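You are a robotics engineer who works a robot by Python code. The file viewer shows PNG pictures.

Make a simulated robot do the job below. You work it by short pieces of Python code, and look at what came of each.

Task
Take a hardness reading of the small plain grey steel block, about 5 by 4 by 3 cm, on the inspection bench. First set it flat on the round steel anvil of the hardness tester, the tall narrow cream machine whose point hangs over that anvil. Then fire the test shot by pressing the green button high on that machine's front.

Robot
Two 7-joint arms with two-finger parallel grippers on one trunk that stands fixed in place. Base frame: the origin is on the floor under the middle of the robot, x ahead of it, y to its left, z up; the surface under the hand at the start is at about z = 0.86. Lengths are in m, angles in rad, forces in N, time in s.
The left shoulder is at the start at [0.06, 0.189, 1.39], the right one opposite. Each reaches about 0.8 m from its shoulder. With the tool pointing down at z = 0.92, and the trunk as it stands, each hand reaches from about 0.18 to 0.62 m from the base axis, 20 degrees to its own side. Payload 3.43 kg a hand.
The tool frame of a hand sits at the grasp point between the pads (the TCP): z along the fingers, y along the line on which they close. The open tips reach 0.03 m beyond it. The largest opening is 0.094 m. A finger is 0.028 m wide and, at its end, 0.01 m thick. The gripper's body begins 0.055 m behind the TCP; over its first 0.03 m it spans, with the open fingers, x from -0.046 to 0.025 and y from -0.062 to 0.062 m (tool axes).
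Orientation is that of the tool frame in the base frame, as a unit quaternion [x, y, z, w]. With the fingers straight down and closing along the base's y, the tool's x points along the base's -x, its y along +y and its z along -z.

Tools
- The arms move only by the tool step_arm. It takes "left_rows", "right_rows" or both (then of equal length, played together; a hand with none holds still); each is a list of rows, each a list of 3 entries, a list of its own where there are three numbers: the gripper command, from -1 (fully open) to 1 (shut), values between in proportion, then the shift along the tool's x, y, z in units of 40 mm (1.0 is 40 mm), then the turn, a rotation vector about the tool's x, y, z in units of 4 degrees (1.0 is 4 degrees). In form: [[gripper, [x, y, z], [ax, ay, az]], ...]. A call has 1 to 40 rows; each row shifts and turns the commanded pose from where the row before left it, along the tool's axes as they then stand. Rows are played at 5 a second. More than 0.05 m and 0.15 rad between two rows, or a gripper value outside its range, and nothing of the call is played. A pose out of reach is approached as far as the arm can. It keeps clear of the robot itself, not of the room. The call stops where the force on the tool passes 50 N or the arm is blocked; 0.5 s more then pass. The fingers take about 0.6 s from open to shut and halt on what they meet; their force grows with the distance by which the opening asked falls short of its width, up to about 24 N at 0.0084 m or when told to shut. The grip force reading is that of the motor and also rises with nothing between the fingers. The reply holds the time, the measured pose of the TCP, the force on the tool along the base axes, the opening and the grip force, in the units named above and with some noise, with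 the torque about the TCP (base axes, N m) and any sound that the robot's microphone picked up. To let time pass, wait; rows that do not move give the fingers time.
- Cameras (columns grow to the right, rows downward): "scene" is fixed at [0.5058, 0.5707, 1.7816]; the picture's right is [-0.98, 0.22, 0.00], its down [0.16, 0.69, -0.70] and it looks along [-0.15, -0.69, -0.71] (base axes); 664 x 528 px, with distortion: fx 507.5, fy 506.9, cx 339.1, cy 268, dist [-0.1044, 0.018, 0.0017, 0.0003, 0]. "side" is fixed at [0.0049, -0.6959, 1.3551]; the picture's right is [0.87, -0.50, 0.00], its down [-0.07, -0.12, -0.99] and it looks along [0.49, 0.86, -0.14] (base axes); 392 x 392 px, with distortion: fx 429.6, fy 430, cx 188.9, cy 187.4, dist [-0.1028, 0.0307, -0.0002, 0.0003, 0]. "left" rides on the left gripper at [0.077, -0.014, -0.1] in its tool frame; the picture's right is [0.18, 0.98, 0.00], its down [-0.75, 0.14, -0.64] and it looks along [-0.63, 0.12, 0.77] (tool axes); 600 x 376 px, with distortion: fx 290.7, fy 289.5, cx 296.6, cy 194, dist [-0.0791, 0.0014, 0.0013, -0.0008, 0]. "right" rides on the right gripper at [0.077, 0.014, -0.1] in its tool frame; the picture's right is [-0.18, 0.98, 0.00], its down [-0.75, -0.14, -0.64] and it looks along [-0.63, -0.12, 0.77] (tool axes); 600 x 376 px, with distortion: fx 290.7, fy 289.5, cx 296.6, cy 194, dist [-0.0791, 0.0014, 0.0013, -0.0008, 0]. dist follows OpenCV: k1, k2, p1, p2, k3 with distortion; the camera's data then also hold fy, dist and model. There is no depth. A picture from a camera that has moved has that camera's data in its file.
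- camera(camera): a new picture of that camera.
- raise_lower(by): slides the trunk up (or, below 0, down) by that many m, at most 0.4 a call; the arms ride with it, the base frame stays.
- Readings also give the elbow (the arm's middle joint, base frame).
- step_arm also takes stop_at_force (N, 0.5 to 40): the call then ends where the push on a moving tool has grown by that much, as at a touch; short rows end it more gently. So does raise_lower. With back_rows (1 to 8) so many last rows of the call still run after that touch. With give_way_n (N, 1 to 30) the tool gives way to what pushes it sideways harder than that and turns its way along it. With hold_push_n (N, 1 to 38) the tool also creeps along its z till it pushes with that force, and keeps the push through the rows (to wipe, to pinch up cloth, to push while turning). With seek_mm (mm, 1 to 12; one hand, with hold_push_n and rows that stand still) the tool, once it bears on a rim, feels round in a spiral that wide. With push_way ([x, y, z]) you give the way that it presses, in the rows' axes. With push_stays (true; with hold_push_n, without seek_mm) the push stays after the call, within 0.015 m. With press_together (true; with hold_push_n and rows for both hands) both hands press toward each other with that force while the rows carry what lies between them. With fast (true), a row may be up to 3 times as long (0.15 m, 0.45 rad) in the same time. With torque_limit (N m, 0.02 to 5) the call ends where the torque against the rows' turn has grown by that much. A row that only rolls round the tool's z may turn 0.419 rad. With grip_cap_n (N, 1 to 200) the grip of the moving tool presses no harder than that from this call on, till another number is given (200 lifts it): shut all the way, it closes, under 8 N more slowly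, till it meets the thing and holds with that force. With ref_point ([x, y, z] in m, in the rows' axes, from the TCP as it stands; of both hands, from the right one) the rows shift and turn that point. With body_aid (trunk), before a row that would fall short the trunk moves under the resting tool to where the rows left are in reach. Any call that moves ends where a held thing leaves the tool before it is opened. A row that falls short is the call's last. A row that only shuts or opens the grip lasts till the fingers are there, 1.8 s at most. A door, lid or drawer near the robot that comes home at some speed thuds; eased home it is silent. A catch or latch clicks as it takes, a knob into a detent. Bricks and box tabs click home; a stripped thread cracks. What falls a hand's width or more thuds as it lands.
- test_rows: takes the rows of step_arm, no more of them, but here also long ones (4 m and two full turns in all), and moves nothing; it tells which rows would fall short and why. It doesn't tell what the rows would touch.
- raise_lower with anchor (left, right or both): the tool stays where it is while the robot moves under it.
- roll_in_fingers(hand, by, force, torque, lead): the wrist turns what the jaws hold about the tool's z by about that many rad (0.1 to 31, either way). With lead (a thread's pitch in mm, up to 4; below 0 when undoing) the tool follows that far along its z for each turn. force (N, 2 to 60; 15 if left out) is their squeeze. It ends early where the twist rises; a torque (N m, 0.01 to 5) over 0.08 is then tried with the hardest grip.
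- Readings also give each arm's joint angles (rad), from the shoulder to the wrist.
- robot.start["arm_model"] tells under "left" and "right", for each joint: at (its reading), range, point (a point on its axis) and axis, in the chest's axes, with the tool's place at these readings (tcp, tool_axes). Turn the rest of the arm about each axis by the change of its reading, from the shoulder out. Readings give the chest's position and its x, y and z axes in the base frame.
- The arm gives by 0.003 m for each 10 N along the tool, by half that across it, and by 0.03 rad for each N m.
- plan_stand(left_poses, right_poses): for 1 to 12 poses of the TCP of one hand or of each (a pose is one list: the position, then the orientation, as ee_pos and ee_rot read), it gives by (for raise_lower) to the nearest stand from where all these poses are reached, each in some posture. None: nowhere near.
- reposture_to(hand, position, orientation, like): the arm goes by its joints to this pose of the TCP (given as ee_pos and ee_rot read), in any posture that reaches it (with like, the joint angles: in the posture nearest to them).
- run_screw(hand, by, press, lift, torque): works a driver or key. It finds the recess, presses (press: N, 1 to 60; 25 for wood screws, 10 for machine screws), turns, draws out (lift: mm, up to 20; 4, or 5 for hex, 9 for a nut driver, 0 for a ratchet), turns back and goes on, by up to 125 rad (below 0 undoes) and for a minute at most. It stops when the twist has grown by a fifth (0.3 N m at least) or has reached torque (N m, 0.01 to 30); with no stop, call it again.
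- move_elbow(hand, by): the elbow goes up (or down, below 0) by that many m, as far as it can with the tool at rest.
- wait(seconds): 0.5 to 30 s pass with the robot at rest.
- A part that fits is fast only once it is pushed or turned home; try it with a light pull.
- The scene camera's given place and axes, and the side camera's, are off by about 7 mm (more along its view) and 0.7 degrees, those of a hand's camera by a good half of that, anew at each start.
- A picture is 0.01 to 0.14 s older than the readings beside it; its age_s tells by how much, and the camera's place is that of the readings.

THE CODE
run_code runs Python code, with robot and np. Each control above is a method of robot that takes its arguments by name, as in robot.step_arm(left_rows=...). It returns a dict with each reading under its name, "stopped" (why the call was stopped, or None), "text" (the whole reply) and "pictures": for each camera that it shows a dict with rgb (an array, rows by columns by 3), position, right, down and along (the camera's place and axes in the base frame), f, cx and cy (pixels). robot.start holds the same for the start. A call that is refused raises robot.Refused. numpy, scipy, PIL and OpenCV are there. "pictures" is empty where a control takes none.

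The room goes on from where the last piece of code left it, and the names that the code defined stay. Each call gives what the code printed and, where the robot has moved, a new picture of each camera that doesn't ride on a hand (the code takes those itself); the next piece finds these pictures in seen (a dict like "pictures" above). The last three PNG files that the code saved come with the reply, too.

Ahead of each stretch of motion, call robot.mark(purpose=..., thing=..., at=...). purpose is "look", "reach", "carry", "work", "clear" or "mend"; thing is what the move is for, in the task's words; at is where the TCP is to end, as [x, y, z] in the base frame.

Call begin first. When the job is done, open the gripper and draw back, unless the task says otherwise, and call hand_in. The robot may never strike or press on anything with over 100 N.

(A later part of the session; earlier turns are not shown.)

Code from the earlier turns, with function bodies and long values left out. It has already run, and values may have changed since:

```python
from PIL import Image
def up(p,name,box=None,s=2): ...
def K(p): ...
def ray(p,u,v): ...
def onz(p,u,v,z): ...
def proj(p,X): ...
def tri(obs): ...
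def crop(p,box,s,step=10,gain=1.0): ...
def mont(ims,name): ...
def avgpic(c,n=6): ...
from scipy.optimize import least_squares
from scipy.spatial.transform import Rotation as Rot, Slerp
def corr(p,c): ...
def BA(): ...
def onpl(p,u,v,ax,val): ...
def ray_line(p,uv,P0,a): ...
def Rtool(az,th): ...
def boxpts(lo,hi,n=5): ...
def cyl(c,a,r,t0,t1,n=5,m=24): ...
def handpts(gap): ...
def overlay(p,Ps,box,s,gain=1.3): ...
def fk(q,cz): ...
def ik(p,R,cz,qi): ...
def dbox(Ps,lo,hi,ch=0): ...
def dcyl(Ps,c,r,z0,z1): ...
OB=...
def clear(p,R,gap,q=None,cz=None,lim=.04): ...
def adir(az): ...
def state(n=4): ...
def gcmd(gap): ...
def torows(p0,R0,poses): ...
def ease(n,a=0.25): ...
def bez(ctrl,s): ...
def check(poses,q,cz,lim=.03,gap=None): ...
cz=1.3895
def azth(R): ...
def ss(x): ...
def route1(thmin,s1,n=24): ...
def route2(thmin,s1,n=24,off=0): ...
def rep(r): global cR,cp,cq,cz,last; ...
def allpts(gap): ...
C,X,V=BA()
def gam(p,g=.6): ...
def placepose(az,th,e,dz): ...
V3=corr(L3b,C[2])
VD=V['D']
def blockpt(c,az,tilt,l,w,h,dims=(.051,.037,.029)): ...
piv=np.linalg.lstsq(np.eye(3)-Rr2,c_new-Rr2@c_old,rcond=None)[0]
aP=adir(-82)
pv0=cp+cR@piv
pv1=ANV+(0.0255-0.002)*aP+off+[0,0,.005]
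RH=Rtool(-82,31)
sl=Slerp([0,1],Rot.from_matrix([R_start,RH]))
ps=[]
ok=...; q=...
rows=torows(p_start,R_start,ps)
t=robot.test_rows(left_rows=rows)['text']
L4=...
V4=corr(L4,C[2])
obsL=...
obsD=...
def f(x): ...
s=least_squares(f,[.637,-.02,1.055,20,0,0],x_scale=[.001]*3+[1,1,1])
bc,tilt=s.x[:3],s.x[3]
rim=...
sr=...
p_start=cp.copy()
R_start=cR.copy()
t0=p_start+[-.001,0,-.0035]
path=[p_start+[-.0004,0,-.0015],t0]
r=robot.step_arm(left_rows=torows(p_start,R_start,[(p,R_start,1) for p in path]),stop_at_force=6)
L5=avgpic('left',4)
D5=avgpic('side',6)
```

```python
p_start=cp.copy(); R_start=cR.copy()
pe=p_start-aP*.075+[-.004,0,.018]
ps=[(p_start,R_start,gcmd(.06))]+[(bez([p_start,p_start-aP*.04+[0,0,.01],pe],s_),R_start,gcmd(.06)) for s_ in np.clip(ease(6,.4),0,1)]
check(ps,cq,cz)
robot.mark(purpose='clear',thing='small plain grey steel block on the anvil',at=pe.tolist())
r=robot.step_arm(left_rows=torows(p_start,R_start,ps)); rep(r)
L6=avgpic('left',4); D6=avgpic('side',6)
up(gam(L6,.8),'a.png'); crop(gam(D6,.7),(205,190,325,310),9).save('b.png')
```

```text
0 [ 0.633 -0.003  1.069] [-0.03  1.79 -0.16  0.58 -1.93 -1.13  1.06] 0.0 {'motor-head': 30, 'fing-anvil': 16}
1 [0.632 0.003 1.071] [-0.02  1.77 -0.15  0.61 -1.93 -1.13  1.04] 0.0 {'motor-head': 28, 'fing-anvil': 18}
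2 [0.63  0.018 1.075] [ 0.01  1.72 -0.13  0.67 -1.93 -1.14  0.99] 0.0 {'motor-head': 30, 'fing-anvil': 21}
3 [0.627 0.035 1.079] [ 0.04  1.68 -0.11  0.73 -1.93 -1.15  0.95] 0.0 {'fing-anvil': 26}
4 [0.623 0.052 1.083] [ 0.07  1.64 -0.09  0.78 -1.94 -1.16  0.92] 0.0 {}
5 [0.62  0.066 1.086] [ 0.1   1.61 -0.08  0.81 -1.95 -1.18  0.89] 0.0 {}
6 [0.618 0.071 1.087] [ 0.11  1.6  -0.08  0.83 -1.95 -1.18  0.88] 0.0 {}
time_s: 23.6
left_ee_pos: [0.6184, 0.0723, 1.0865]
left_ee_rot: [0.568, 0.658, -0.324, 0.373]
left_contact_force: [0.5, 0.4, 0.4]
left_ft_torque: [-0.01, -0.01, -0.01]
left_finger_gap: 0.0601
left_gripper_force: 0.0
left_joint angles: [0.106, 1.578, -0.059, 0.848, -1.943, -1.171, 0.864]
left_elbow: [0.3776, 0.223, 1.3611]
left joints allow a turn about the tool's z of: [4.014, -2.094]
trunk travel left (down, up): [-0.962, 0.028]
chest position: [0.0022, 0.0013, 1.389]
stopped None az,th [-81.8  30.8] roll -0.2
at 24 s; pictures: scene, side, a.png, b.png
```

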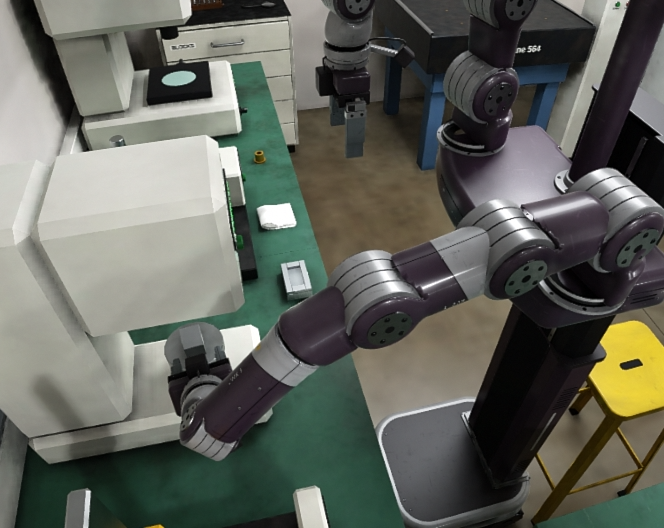

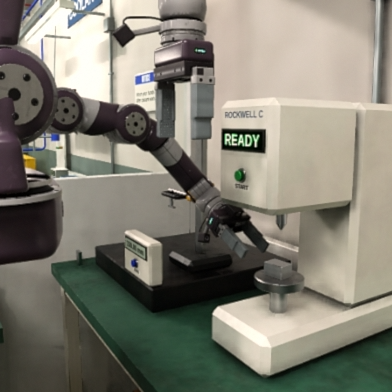

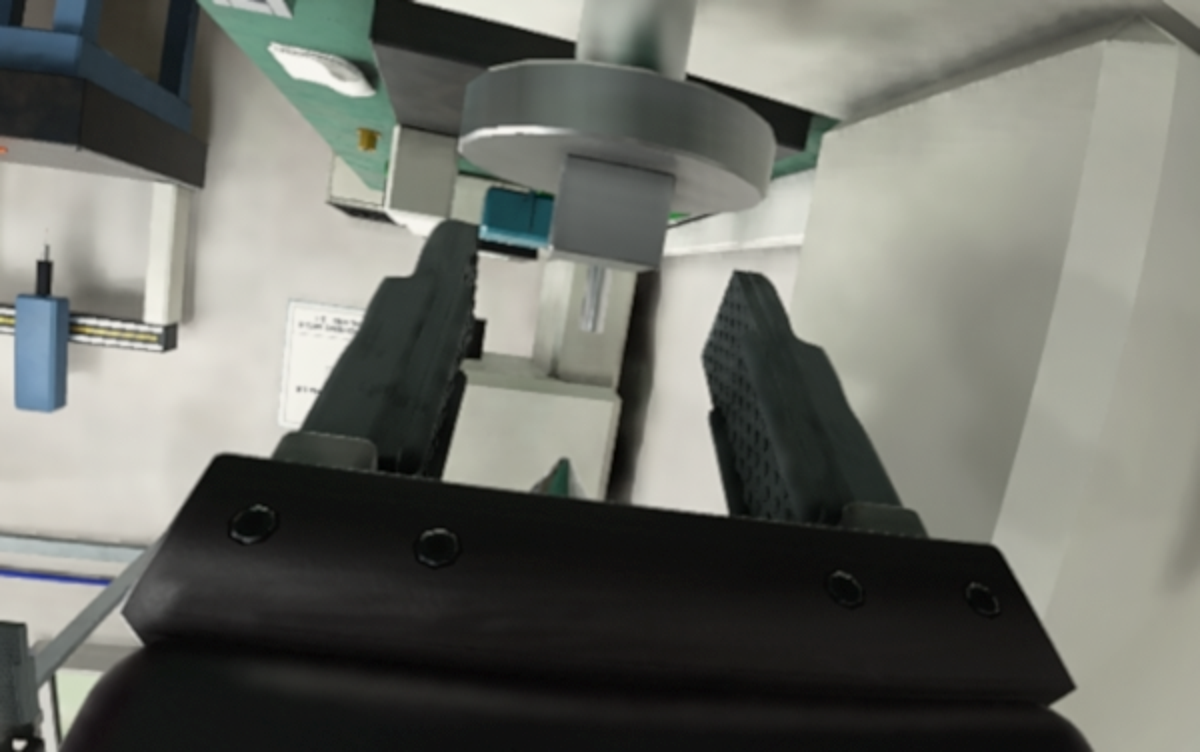

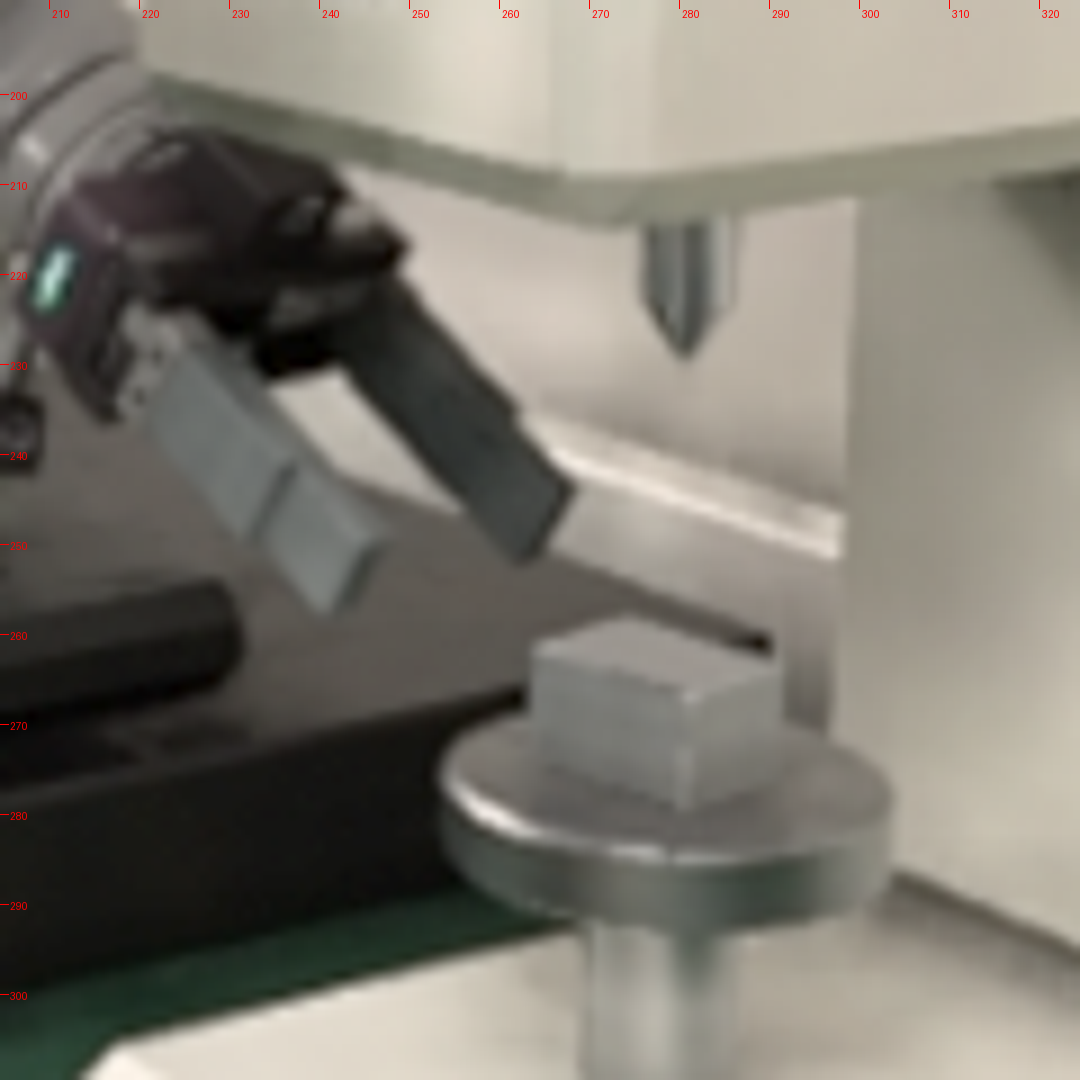

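```python
V6=corr(L6,C[2])
print('point',tri([(V6,282.5,229),(VD,280.3,229.3)]))
cs=[onz(VD,*uv,1.056) for uv in [(263.3,261.5),(274,258),(291.3,262.7),(280.7,266.7)]]; print('block centre (side cam)',np.mean(cs,0),'anvil',X['anvil'])
print('tips',proj(VD,np.array([[-.012,-.036,.03],[.012,-.036,.03],[-.012,.034,.03],[.012,.034,.03]])@cR.T+cp),'seen (246,249.5),(240.5,257.5),(268,244),(263,252)')
BT=np.array([0.5153,-0.020,1.2605])
AZB,THB=-8,15; RB=Rtool(AZB,THB); tip_t=np.array([-.007,.002,.03])
pB=BT-RB@tip_t; preB=pB-[.025,0,0]
p_start=cp.copy(); R_start=cR.copy()
OB['block']=lambda Q:dbox(Q,[.612,-.048,1.03],[.66,.01,1.06])
OB['rhand']=lambda Q:dbox(Q,[.21,-.21,1.338],[.37,-.083,1.65])
ps=[]
for s_ in np.clip(ease(18,.3),0,1):
    ps.append((bez([p_start,[.53,.10,1.10],[.43,.03,1.2],preB-[.025,0,0],preB],s_),Rtool(-82+(AZB+82)*ss(s_/1.0*.5+.5)*2-(AZB+82),30.8+(THB-30.8)*ss(s_)),min(1,gcmd(.06)+s_*2.5)))
check(ps,cq,cz,lim=.05)
rows=torows(p_start,R_start,ps)
print(max(np.linalg.norm(r[1]) for r in rows)*.04,max(np.linalg.norm(r[2]) for r in rows)*.0698)
print(robot.test_rows(left_rows=torows(p_start,R_start,ps+[(pB+[.01,0,0],RB,1),(pB+[-.09,.03,0],RB,1)]))['text'])
```

```text
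point (array([ 0.6372, -0.0175,  1.1335]), [array([ 0.1, -0.8]), array([-0. , -0.3])])
block centre (side cam) [ 0.6389 -0.0102  1.056 ] anvil [ 0.6362 -0.0191  1.027 ]
tips [[246.5535 249.4335]
 [242.3866 257.0078]
 [267.3293 244.1515]
 [263.0948 251.4694]] seen (246,249.5),(240.5,257.5),(268,244),(263,252)
0 [0.615 0.073 1.087] [ 0.11  1.56 -0.05  0.87 -1.93 -1.16  0.84] 0.0 {'fing-anvil': 42, 'fing-block': 41}
1 [0.604 0.076 1.089] [ 0.12  1.45  0.02  1.03 -1.84 -1.09  0.74] 0.0 {'fing-anvil': 46, 'fing-block': 47}
2 [0.587 0.078 1.095] [ 0.12  1.31  0.11  1.21 -1.69 -1.02  0.59] 0.0 {'motor-head': 47}
3 [0.566 0.077 1.104] [ 0.12  1.17  0.21  1.4  -1.49 -0.98  0.41] 0.0 {'body-head': 49, 'motor-head': 39}
4 [0.543 0.073 1.118] [ 0.1   1.03  0.31  1.58 -1.24 -0.98  0.23] 0.0 {'body-head': 43, 'motor-head': 31}
5 [0.521 0.066 1.134] [ 0.06  0.91  0.4   1.74 -0.99 -1.04  0.09] 0.0 {'fing-head': 42, 'body-head': 47, 'motor-head': 40}
6 [0.501 0.057 1.151] [-0.01  0.8   0.48  1.87 -0.75 -1.12 -0.01] 0.0 {'fing-head': 30}
7 [0.484 0.047 1.169] [-0.1   0.72  0.53  1.98 -0.53 -1.22 -0.05] 0.0 {'fing-head': 30}
8 [0.47  0.035 1.187] [-0.22  0.65  0.56  2.07 -0.31 -1.3  -0.04] 0.0 {'fing-head': 28}
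9 [0.459 0.024 1.204] [-0.35  0.59  0.58  2.13 -0.09 -1.35 -0.01] 0.0 {'fing-head': 34}
10 [0.452 0.013 1.22 ] [-0.47  0.55  0.58  2.16  0.11 -1.37  0.02] 0.0 {'fing-head': 41}
11 [0.448 0.003 1.234] [-0.58  0.52  0.56  2.17  0.29 -1.36  0.03] 0.0 {'fing-head': 45}
12 [ 0.447 -0.006  1.245] [-0.66  0.51  0.54  2.17  0.42 -1.34  0.03] 0.0 {'fing-head': 46}
13 [ 0.448 -0.012  1.254] [-0.7   0.5   0.52  2.15  0.52 -1.32  0.02] 0.0 {'fing-head': 44, 'body-rhand': 50}
14 [ 0.452 -0.016  1.259] [-0.72  0.5   0.51  2.14  0.57 -1.31  0.  ] 0.0 {'fing-head': 41, 'body-rhand': 43}
15 [ 0.456 -0.017  1.261] [-0.73  0.51  0.5   2.13  0.59 -1.3  -0.01] 0.0 {'fing-head': 37, 'body-rhand': 39, 'fore-rhand': 50}
16 [ 0.459 -0.018  1.261] [-0.72  0.51  0.49  2.12  0.59 -1.29 -0.01] 0.0 {'fing-head': 34, 'body-rhand': 39, 'fore-rhand': 49}
17 [ 0.46  -0.018  1.262] [-0.72  0.51  0.49  2.12  0.58 -1.29 -0.01] 0.0 {'fing-head': 33, 'body-rhand': 39, 'fore-rhand': 49}
0.02825995132832918 0.13049378208132864
every row is in reach
at 24 s; pictures: scene, side
```

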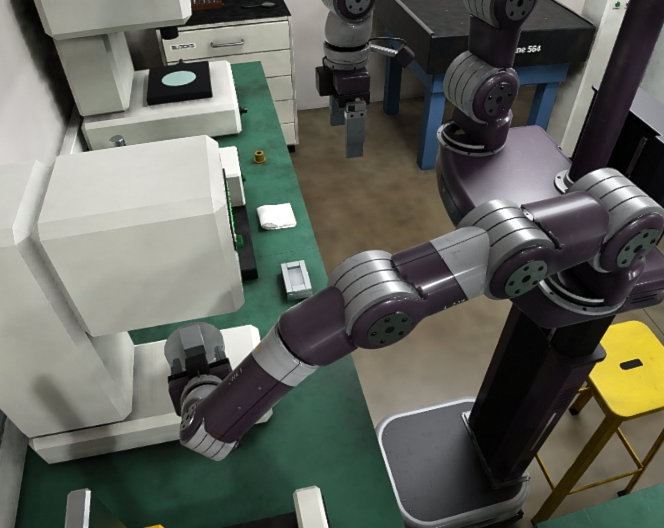

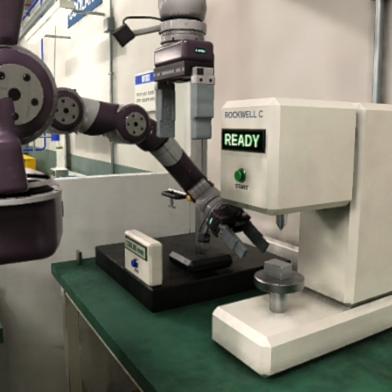

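```python
robot.mark(purpose='reach',thing='green button on the hardness tester',at=pB.tolist())
r=robot.step_arm(left_rows=rows); rep(r); print(preB)
L7=avgpic('left',3); D7=avgpic('side',5); S7=avgpic('scene',5)
up(gam(L7,.8),'a.png')
T=np.array([[x,y,.03] for x in(-.012,.012) for y in(-.01,.01)])@cR.T+cp
mont([overlay(corr(D7,C[1]),np.vstack([T,BT]),(195,120,285,210),8,1),overlay(corr(S7,C[0]),np.vstack([T,BT]),(215,195,305,285),8,1.3)],'b.png')
crop(S7,(150,305,240,395),9,gain=1.3).save('c.png')
print(proj(corr(L7,C[2]),BT))
```

```text
time_s: 28.1
left_ee_pos: [0.4601, -0.019, 1.2639]
left_ee_rot: [0.057, 0.793, -0.042, 0.606]
left_contact_force: [0.4, 0.6, 0.2]
left_ft_torque: [-0.01, -0.01, -0.02]
left_finger_gap: 0.0
left_gripper_force: 18.7
left_joint angles: [-0.721, 0.487, 0.518, 2.103, 0.583, -1.279, -0.021]
left_elbow: [0.2293, 0.0392, 1.5879]
left joints allow a turn about the tool's z of: [2.967, -2.967]
trunk travel left (down, up): [-0.962, 0.028]
chest position: [0.0002, -0.0004, 1.3892]
stopped None az,th [-8.1 15.2] roll 0.1
[ 0.4595 -0.0177  1.2615]
[[303.5852 143.7729]]
at 28 s; pictures: scene, side, a.png, b.png, c.png
```

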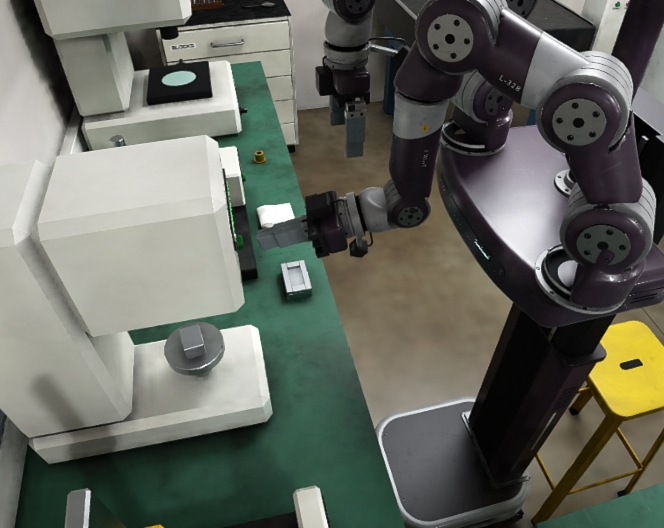

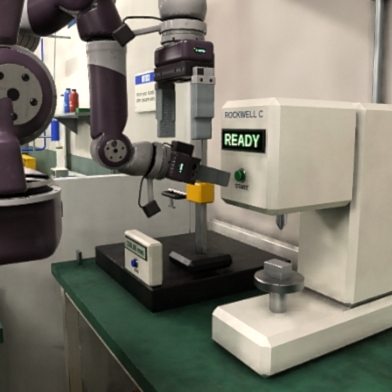

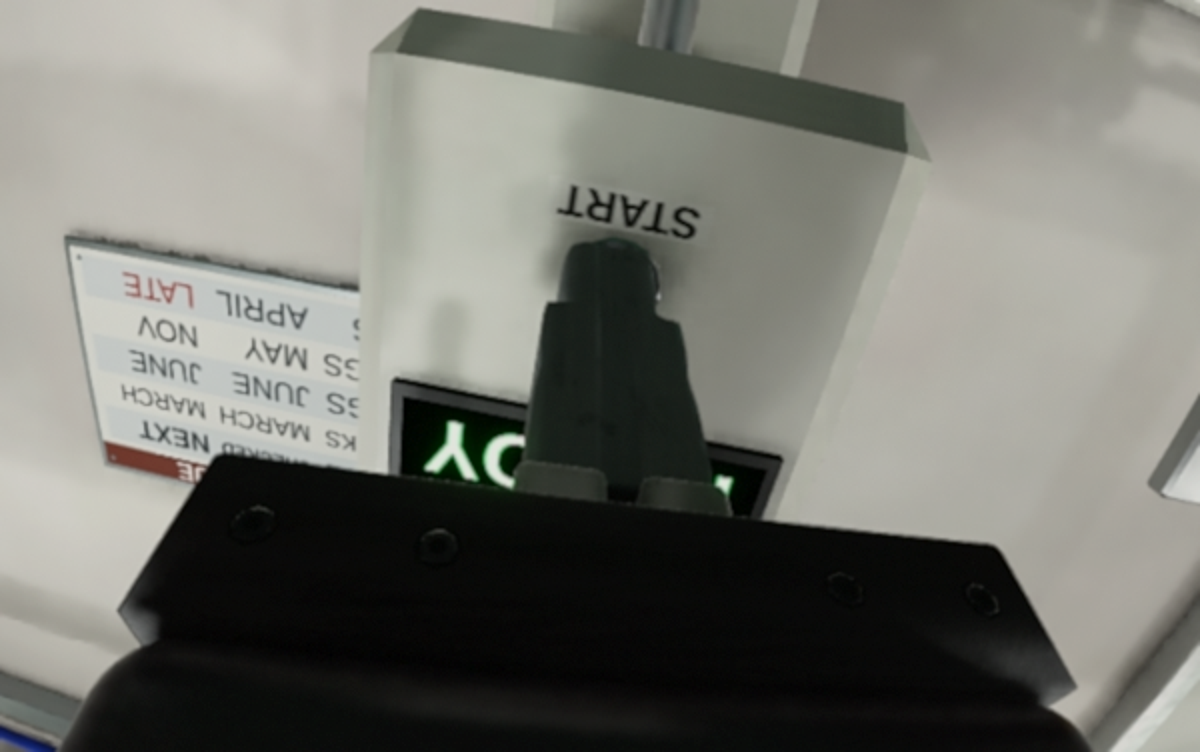

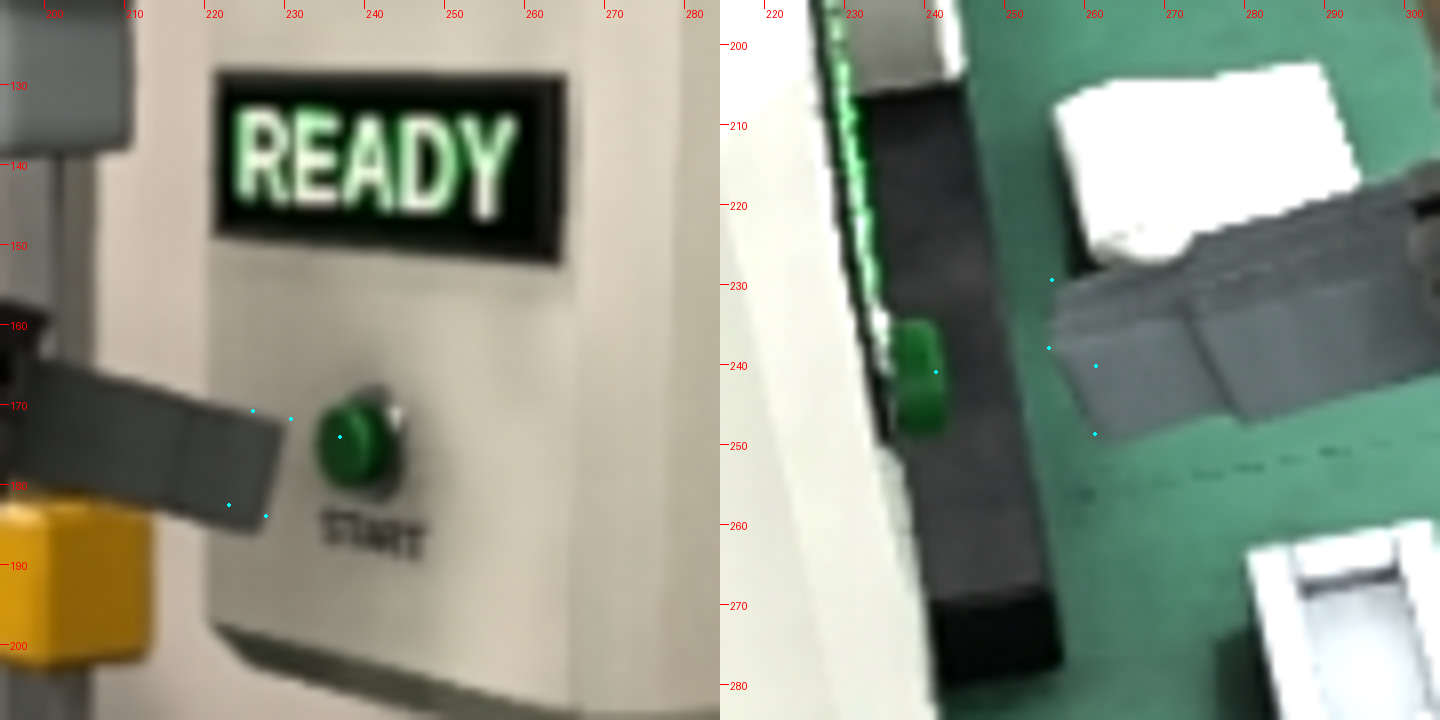

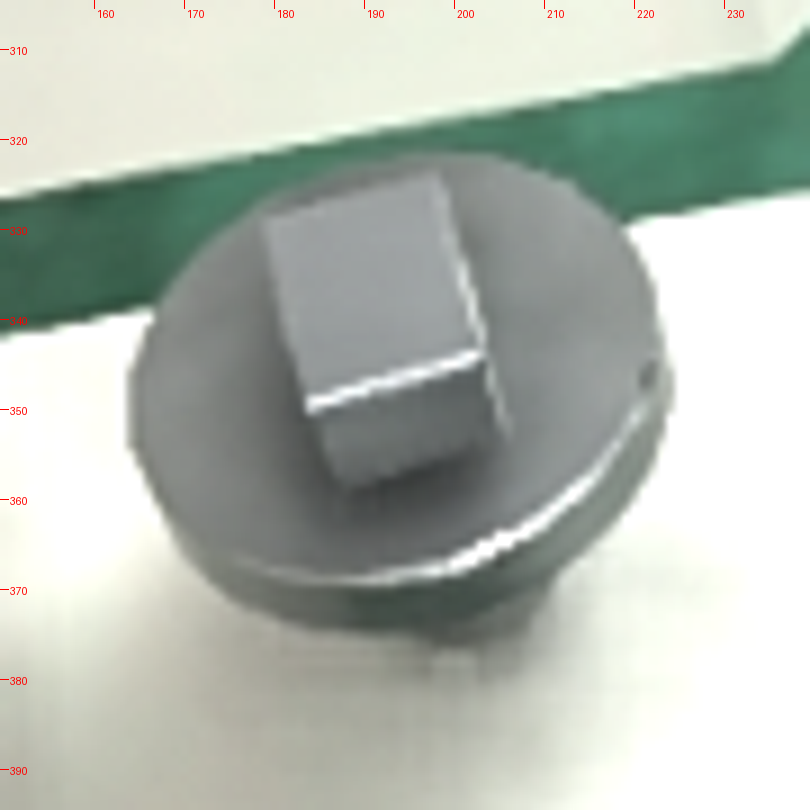

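```python
print('block centre',np.mean([tri([(V['S'],*a_),(VD,*b_)])[0] for a_,b_ in [((203.5,343.5),(263.3,261.5)),((183.5,350),(274,258)),((178.3,328.7),(291.3,262.7)),((198.3,323.3),(280.7,266.7))]],0))
p_start=cp.copy(); R_start=cR.copy()
path=[p_start+[x,0,-.0025*min(1,x/.015)] for x in (.005,.010,.015,.019,.022,.024,.026,.028,.030,.032,.034,.036)]
path+=[path[-1]-[x,0,0] for x in (.008,.022,.032)]
robot.mark(purpose='work',thing='green button on the hardness tester',at=(p_start+[.028,0,-.0025]).tolist())
r=robot.step_arm(left_rows=torows(p_start,R_start,[(p,R_start,1) for p in path]),stop_at_force=11,back_rows=3); rep(r)
D8=avgpic('side',1); L8=avgpic('left',1)
crop(D8,(195,90,335,320),5).save('a.png'); up(L8,'b.png')
```

```text
block centre [ 0.6343 -0.0156  1.0585]
time_s: 32.1
left_ee_pos: [0.4555, -0.0185, 1.2595]
left_ee_rot: [0.058, 0.791, -0.042, 0.608]
left_contact_force: [0.9, 0.4, 0.2]
left_ft_torque: [-0.02, 0.01, 0.02]
left_finger_gap: 0.0
left_gripper_force: 18.9
left_joint angles: [-0.73, 0.489, 0.538, 2.101, 0.588, -1.299, -0.012]
left_elbow: [0.2294, 0.0365, 1.5824]
left joints allow a turn about the tool's z of: [2.967, -3.142]
a touch in row 12; it went on from row 13
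trunk travel left (down, up): [-0.962, 0.028]
chest position: [0.0003, -0.0004, 1.3892]
heard: click
stopped None az,th [-8.1 14.9] roll 0.2
at 33 s; pictures: scene, side, a.png, b.png
```

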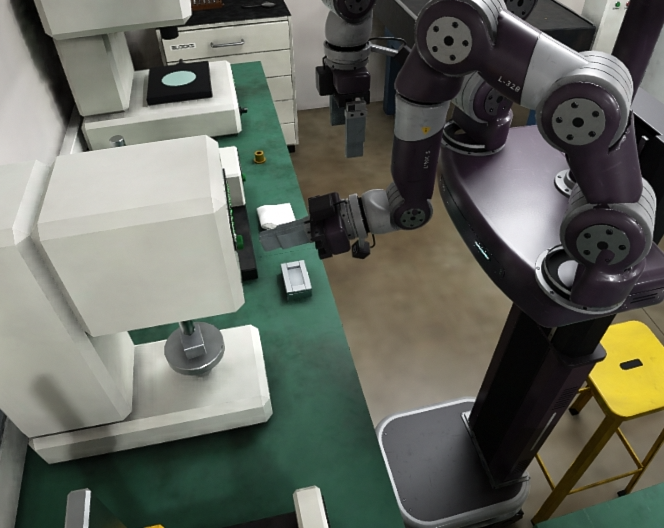

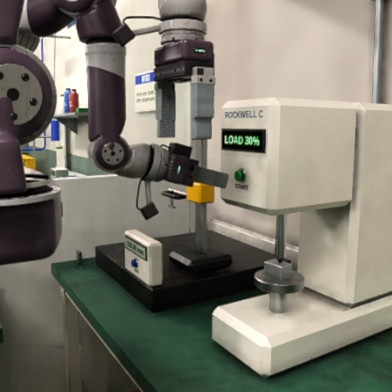

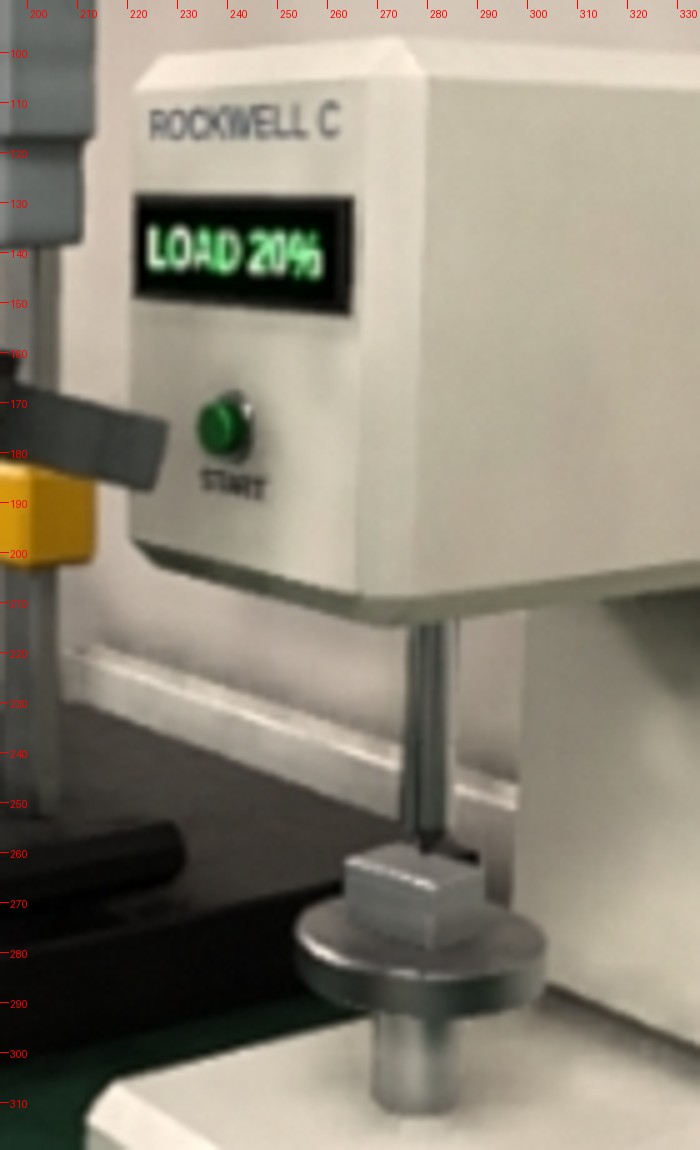

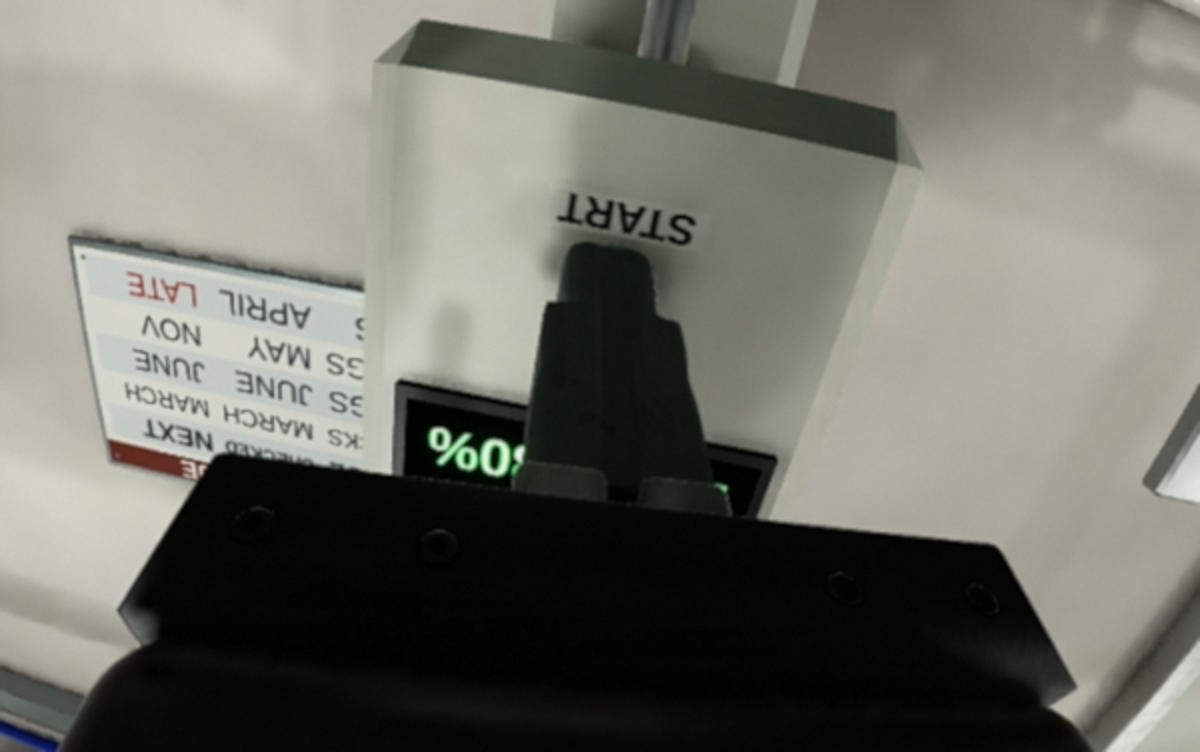

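```python
p_start=cp.copy(); R_start=cR.copy()
pe=p_start+[-.06,.03,0]
ps=[(p_start+(pe-p_start)*s_,R_start,max(-1,1-2.4*s_)) for s_ in np.clip(ease(5,.4),0,1)]
check(ps,cq,cz,lim=.05)
rows=torows(p_start,R_start,ps); t=robot.test_rows(left_rows=rows)['text']; print(t)
if 'every row' in t:
    robot.mark(purpose='clear',thing='green button on the hardness tester',at=pe.tolist())
    r=robot.step_arm(left_rows=rows); rep(r)
    Da=avgpic('side',1)
    r=robot.wait(seconds=3); print([l for l in r['text'].split('\n') if 'heard' in l or 'time' in l])
    D9=avgpic('side',1)
    mont([crop(Da,(195,90,335,320),5),crop(D9,(195,90,335,320),5)],'a.png')
    Image.fromarray(avgpic('left',1)['rgb']).rotate(180).resize((1200,752),Image.BICUBIC).save('b.png')
```

```text
0 [ 0.449 -0.015  1.26 ] [-0.74  0.48  0.55  2.12  0.6  -1.31 -0.  ] 0.0 {'fing-head': 43, 'body-rhand': 42}
1 [ 0.434 -0.008  1.26 ] [-0.76  0.46  0.57  2.16  0.61 -1.35  0.03] 0.0 {'body-rhand': 48, 'fore-rhand': 48}
2 [0.417 0.001 1.26 ] [-0.78  0.43  0.6   2.21  0.63 -1.4   0.06] 0.0 {'fore-rhand': 46}
3 [0.402 0.008 1.26 ] [-0.81  0.41  0.63  2.25  0.65 -1.43  0.09] 0.0 {'fore-rhand': 43}
4 [0.396 0.012 1.26 ] [-0.82  0.41  0.64  2.27  0.66 -1.45  0.11] 0.0 {'fore-rhand': 42}
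every row is in reach
time_s: 34.0
left_ee_pos: [0.3961, 0.011, 1.2591]
left_ee_rot: [0.06, 0.792, -0.044, 0.606]
left_contact_force: [-0.2, 0.1, -0.8]
left_ft_torque: [0.02, -0.01, -0.03]
left_finger_gap: 0.0941
left_gripper_force: 0.0
left_joint angles: [-0.815, 0.396, 0.648, 2.272, 0.649, -1.443, 0.105]
left_elbow: [0.2078, 0.0317, 1.5862]
left joints allow a turn about the tool's z of: [3.142, -2.967]
trunk travel left (down, up): [-0.962, 0.028]
chest position: [-0.0001, -0.0003, 1.3892]
stopped None az,th [-8.5 15.2] roll 0.2
['time_s: 37.0']
at 37 s; pictures: scene, side, a.png, b.png
```

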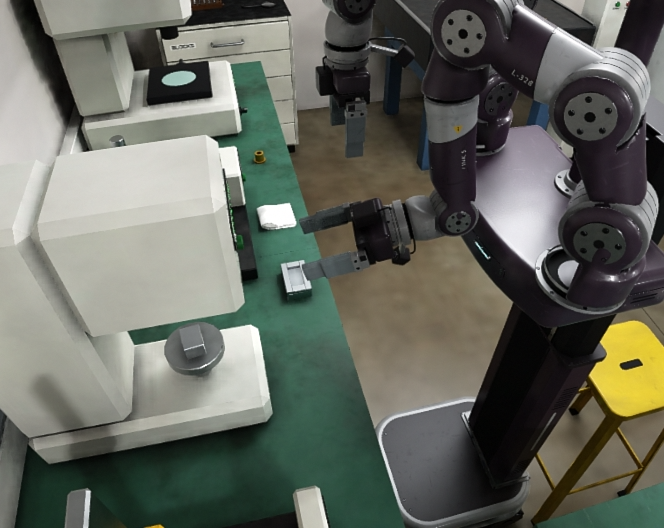

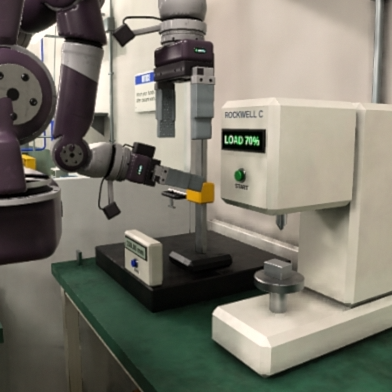

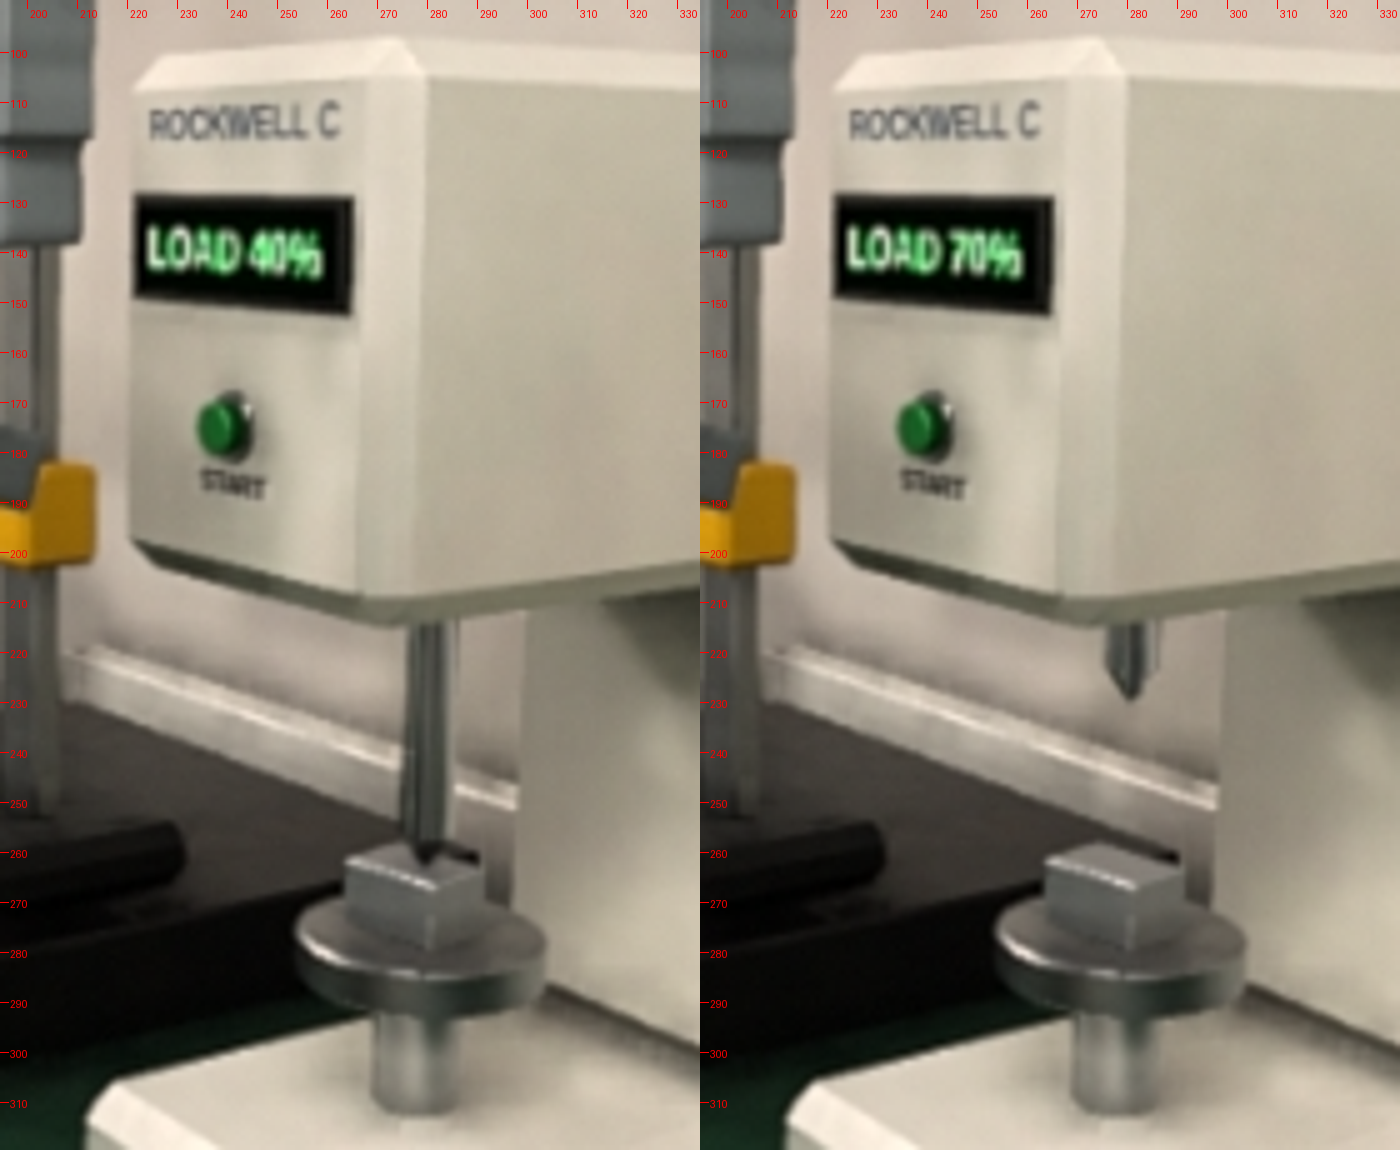

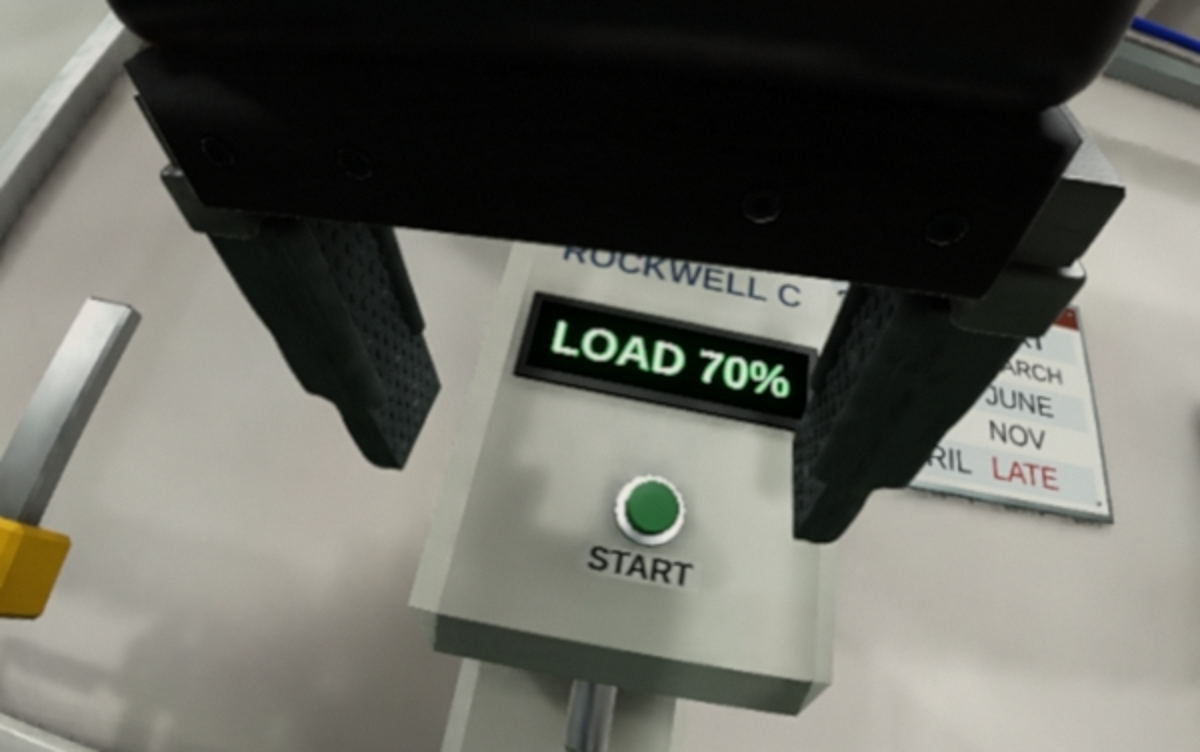

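```python
r=robot.wait(seconds=3.5); print([l for l in r['text'].split('\n') if 'heard' in l or 'time' in l])
Image.fromarray(avgpic('left',1)['rgb']).rotate(180).resize((1200,752),Image.BICUBIC).save('a.png')
# the wall chart, from pictures already taken
mont([Image.fromarray(L8['rgb']).crop((20,105,195,255)).rotate(180).resize((875,750),Image.BICUBIC),Image.fromarray(L4['rgb']).crop((110,135,220,235)).rotate(180).resize((770,700),Image.BICUBIC)],'b.png')
```

```text
['time_s: 40.7']
at 41 s; pictures: scene, side, a.png, b.png
```

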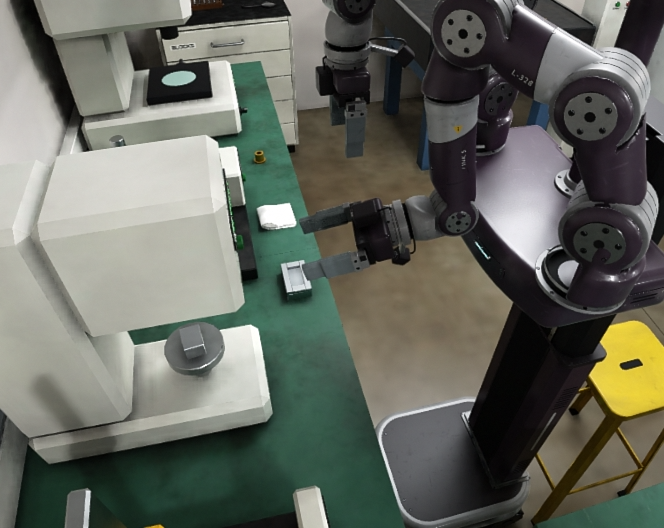

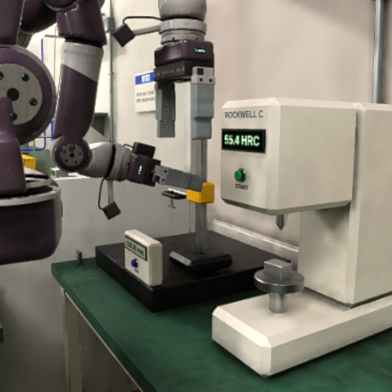

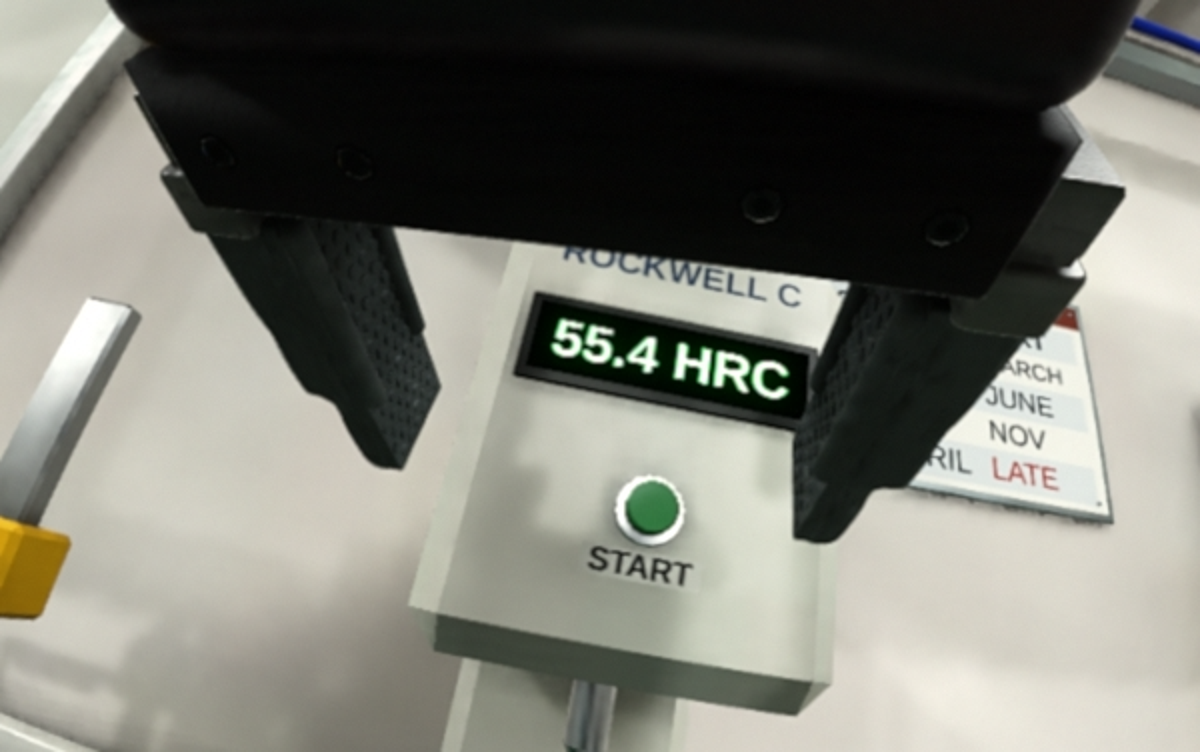

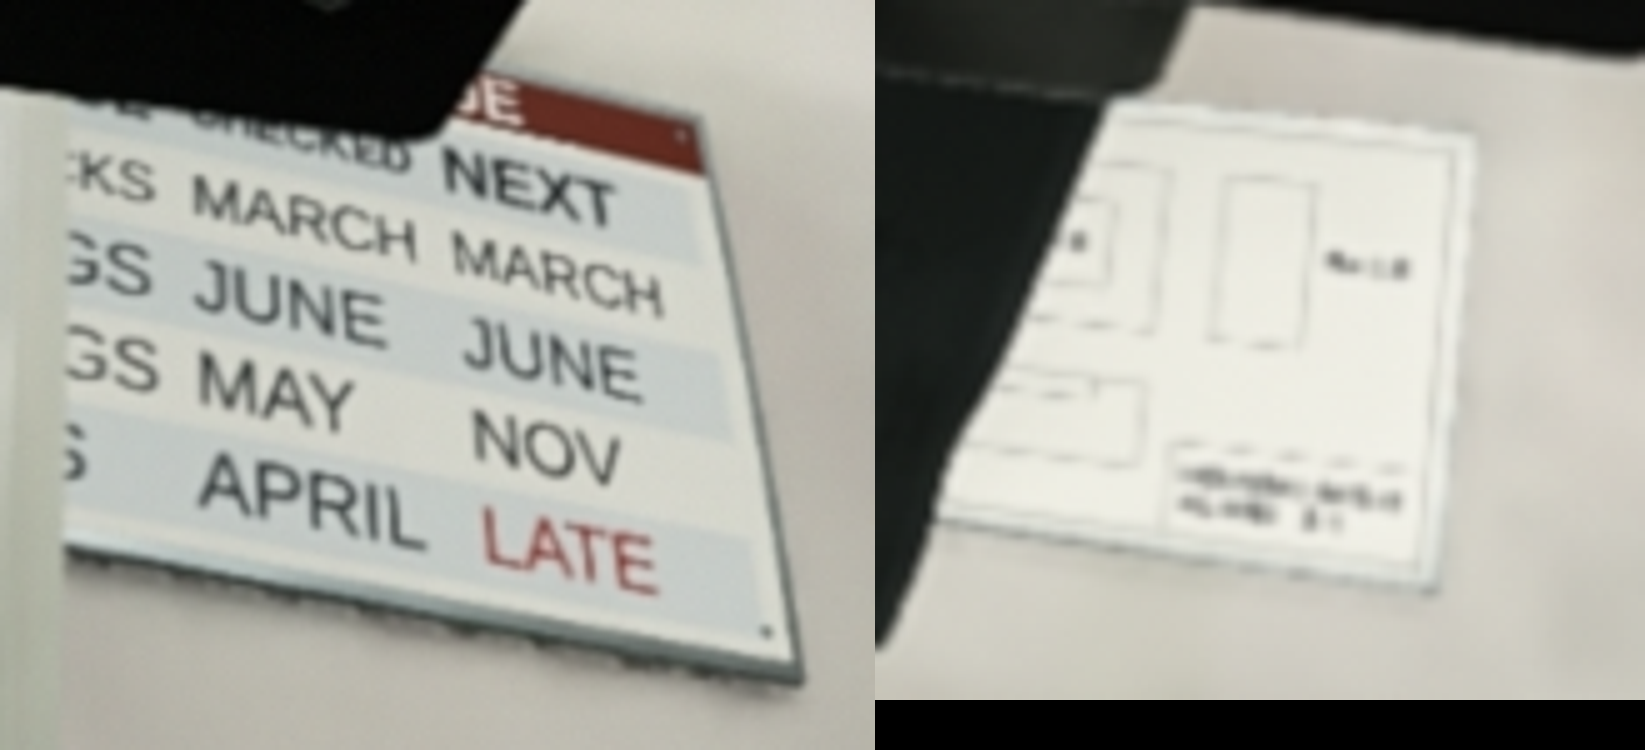

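Request:
hand_in()

```text
Handed in.
```

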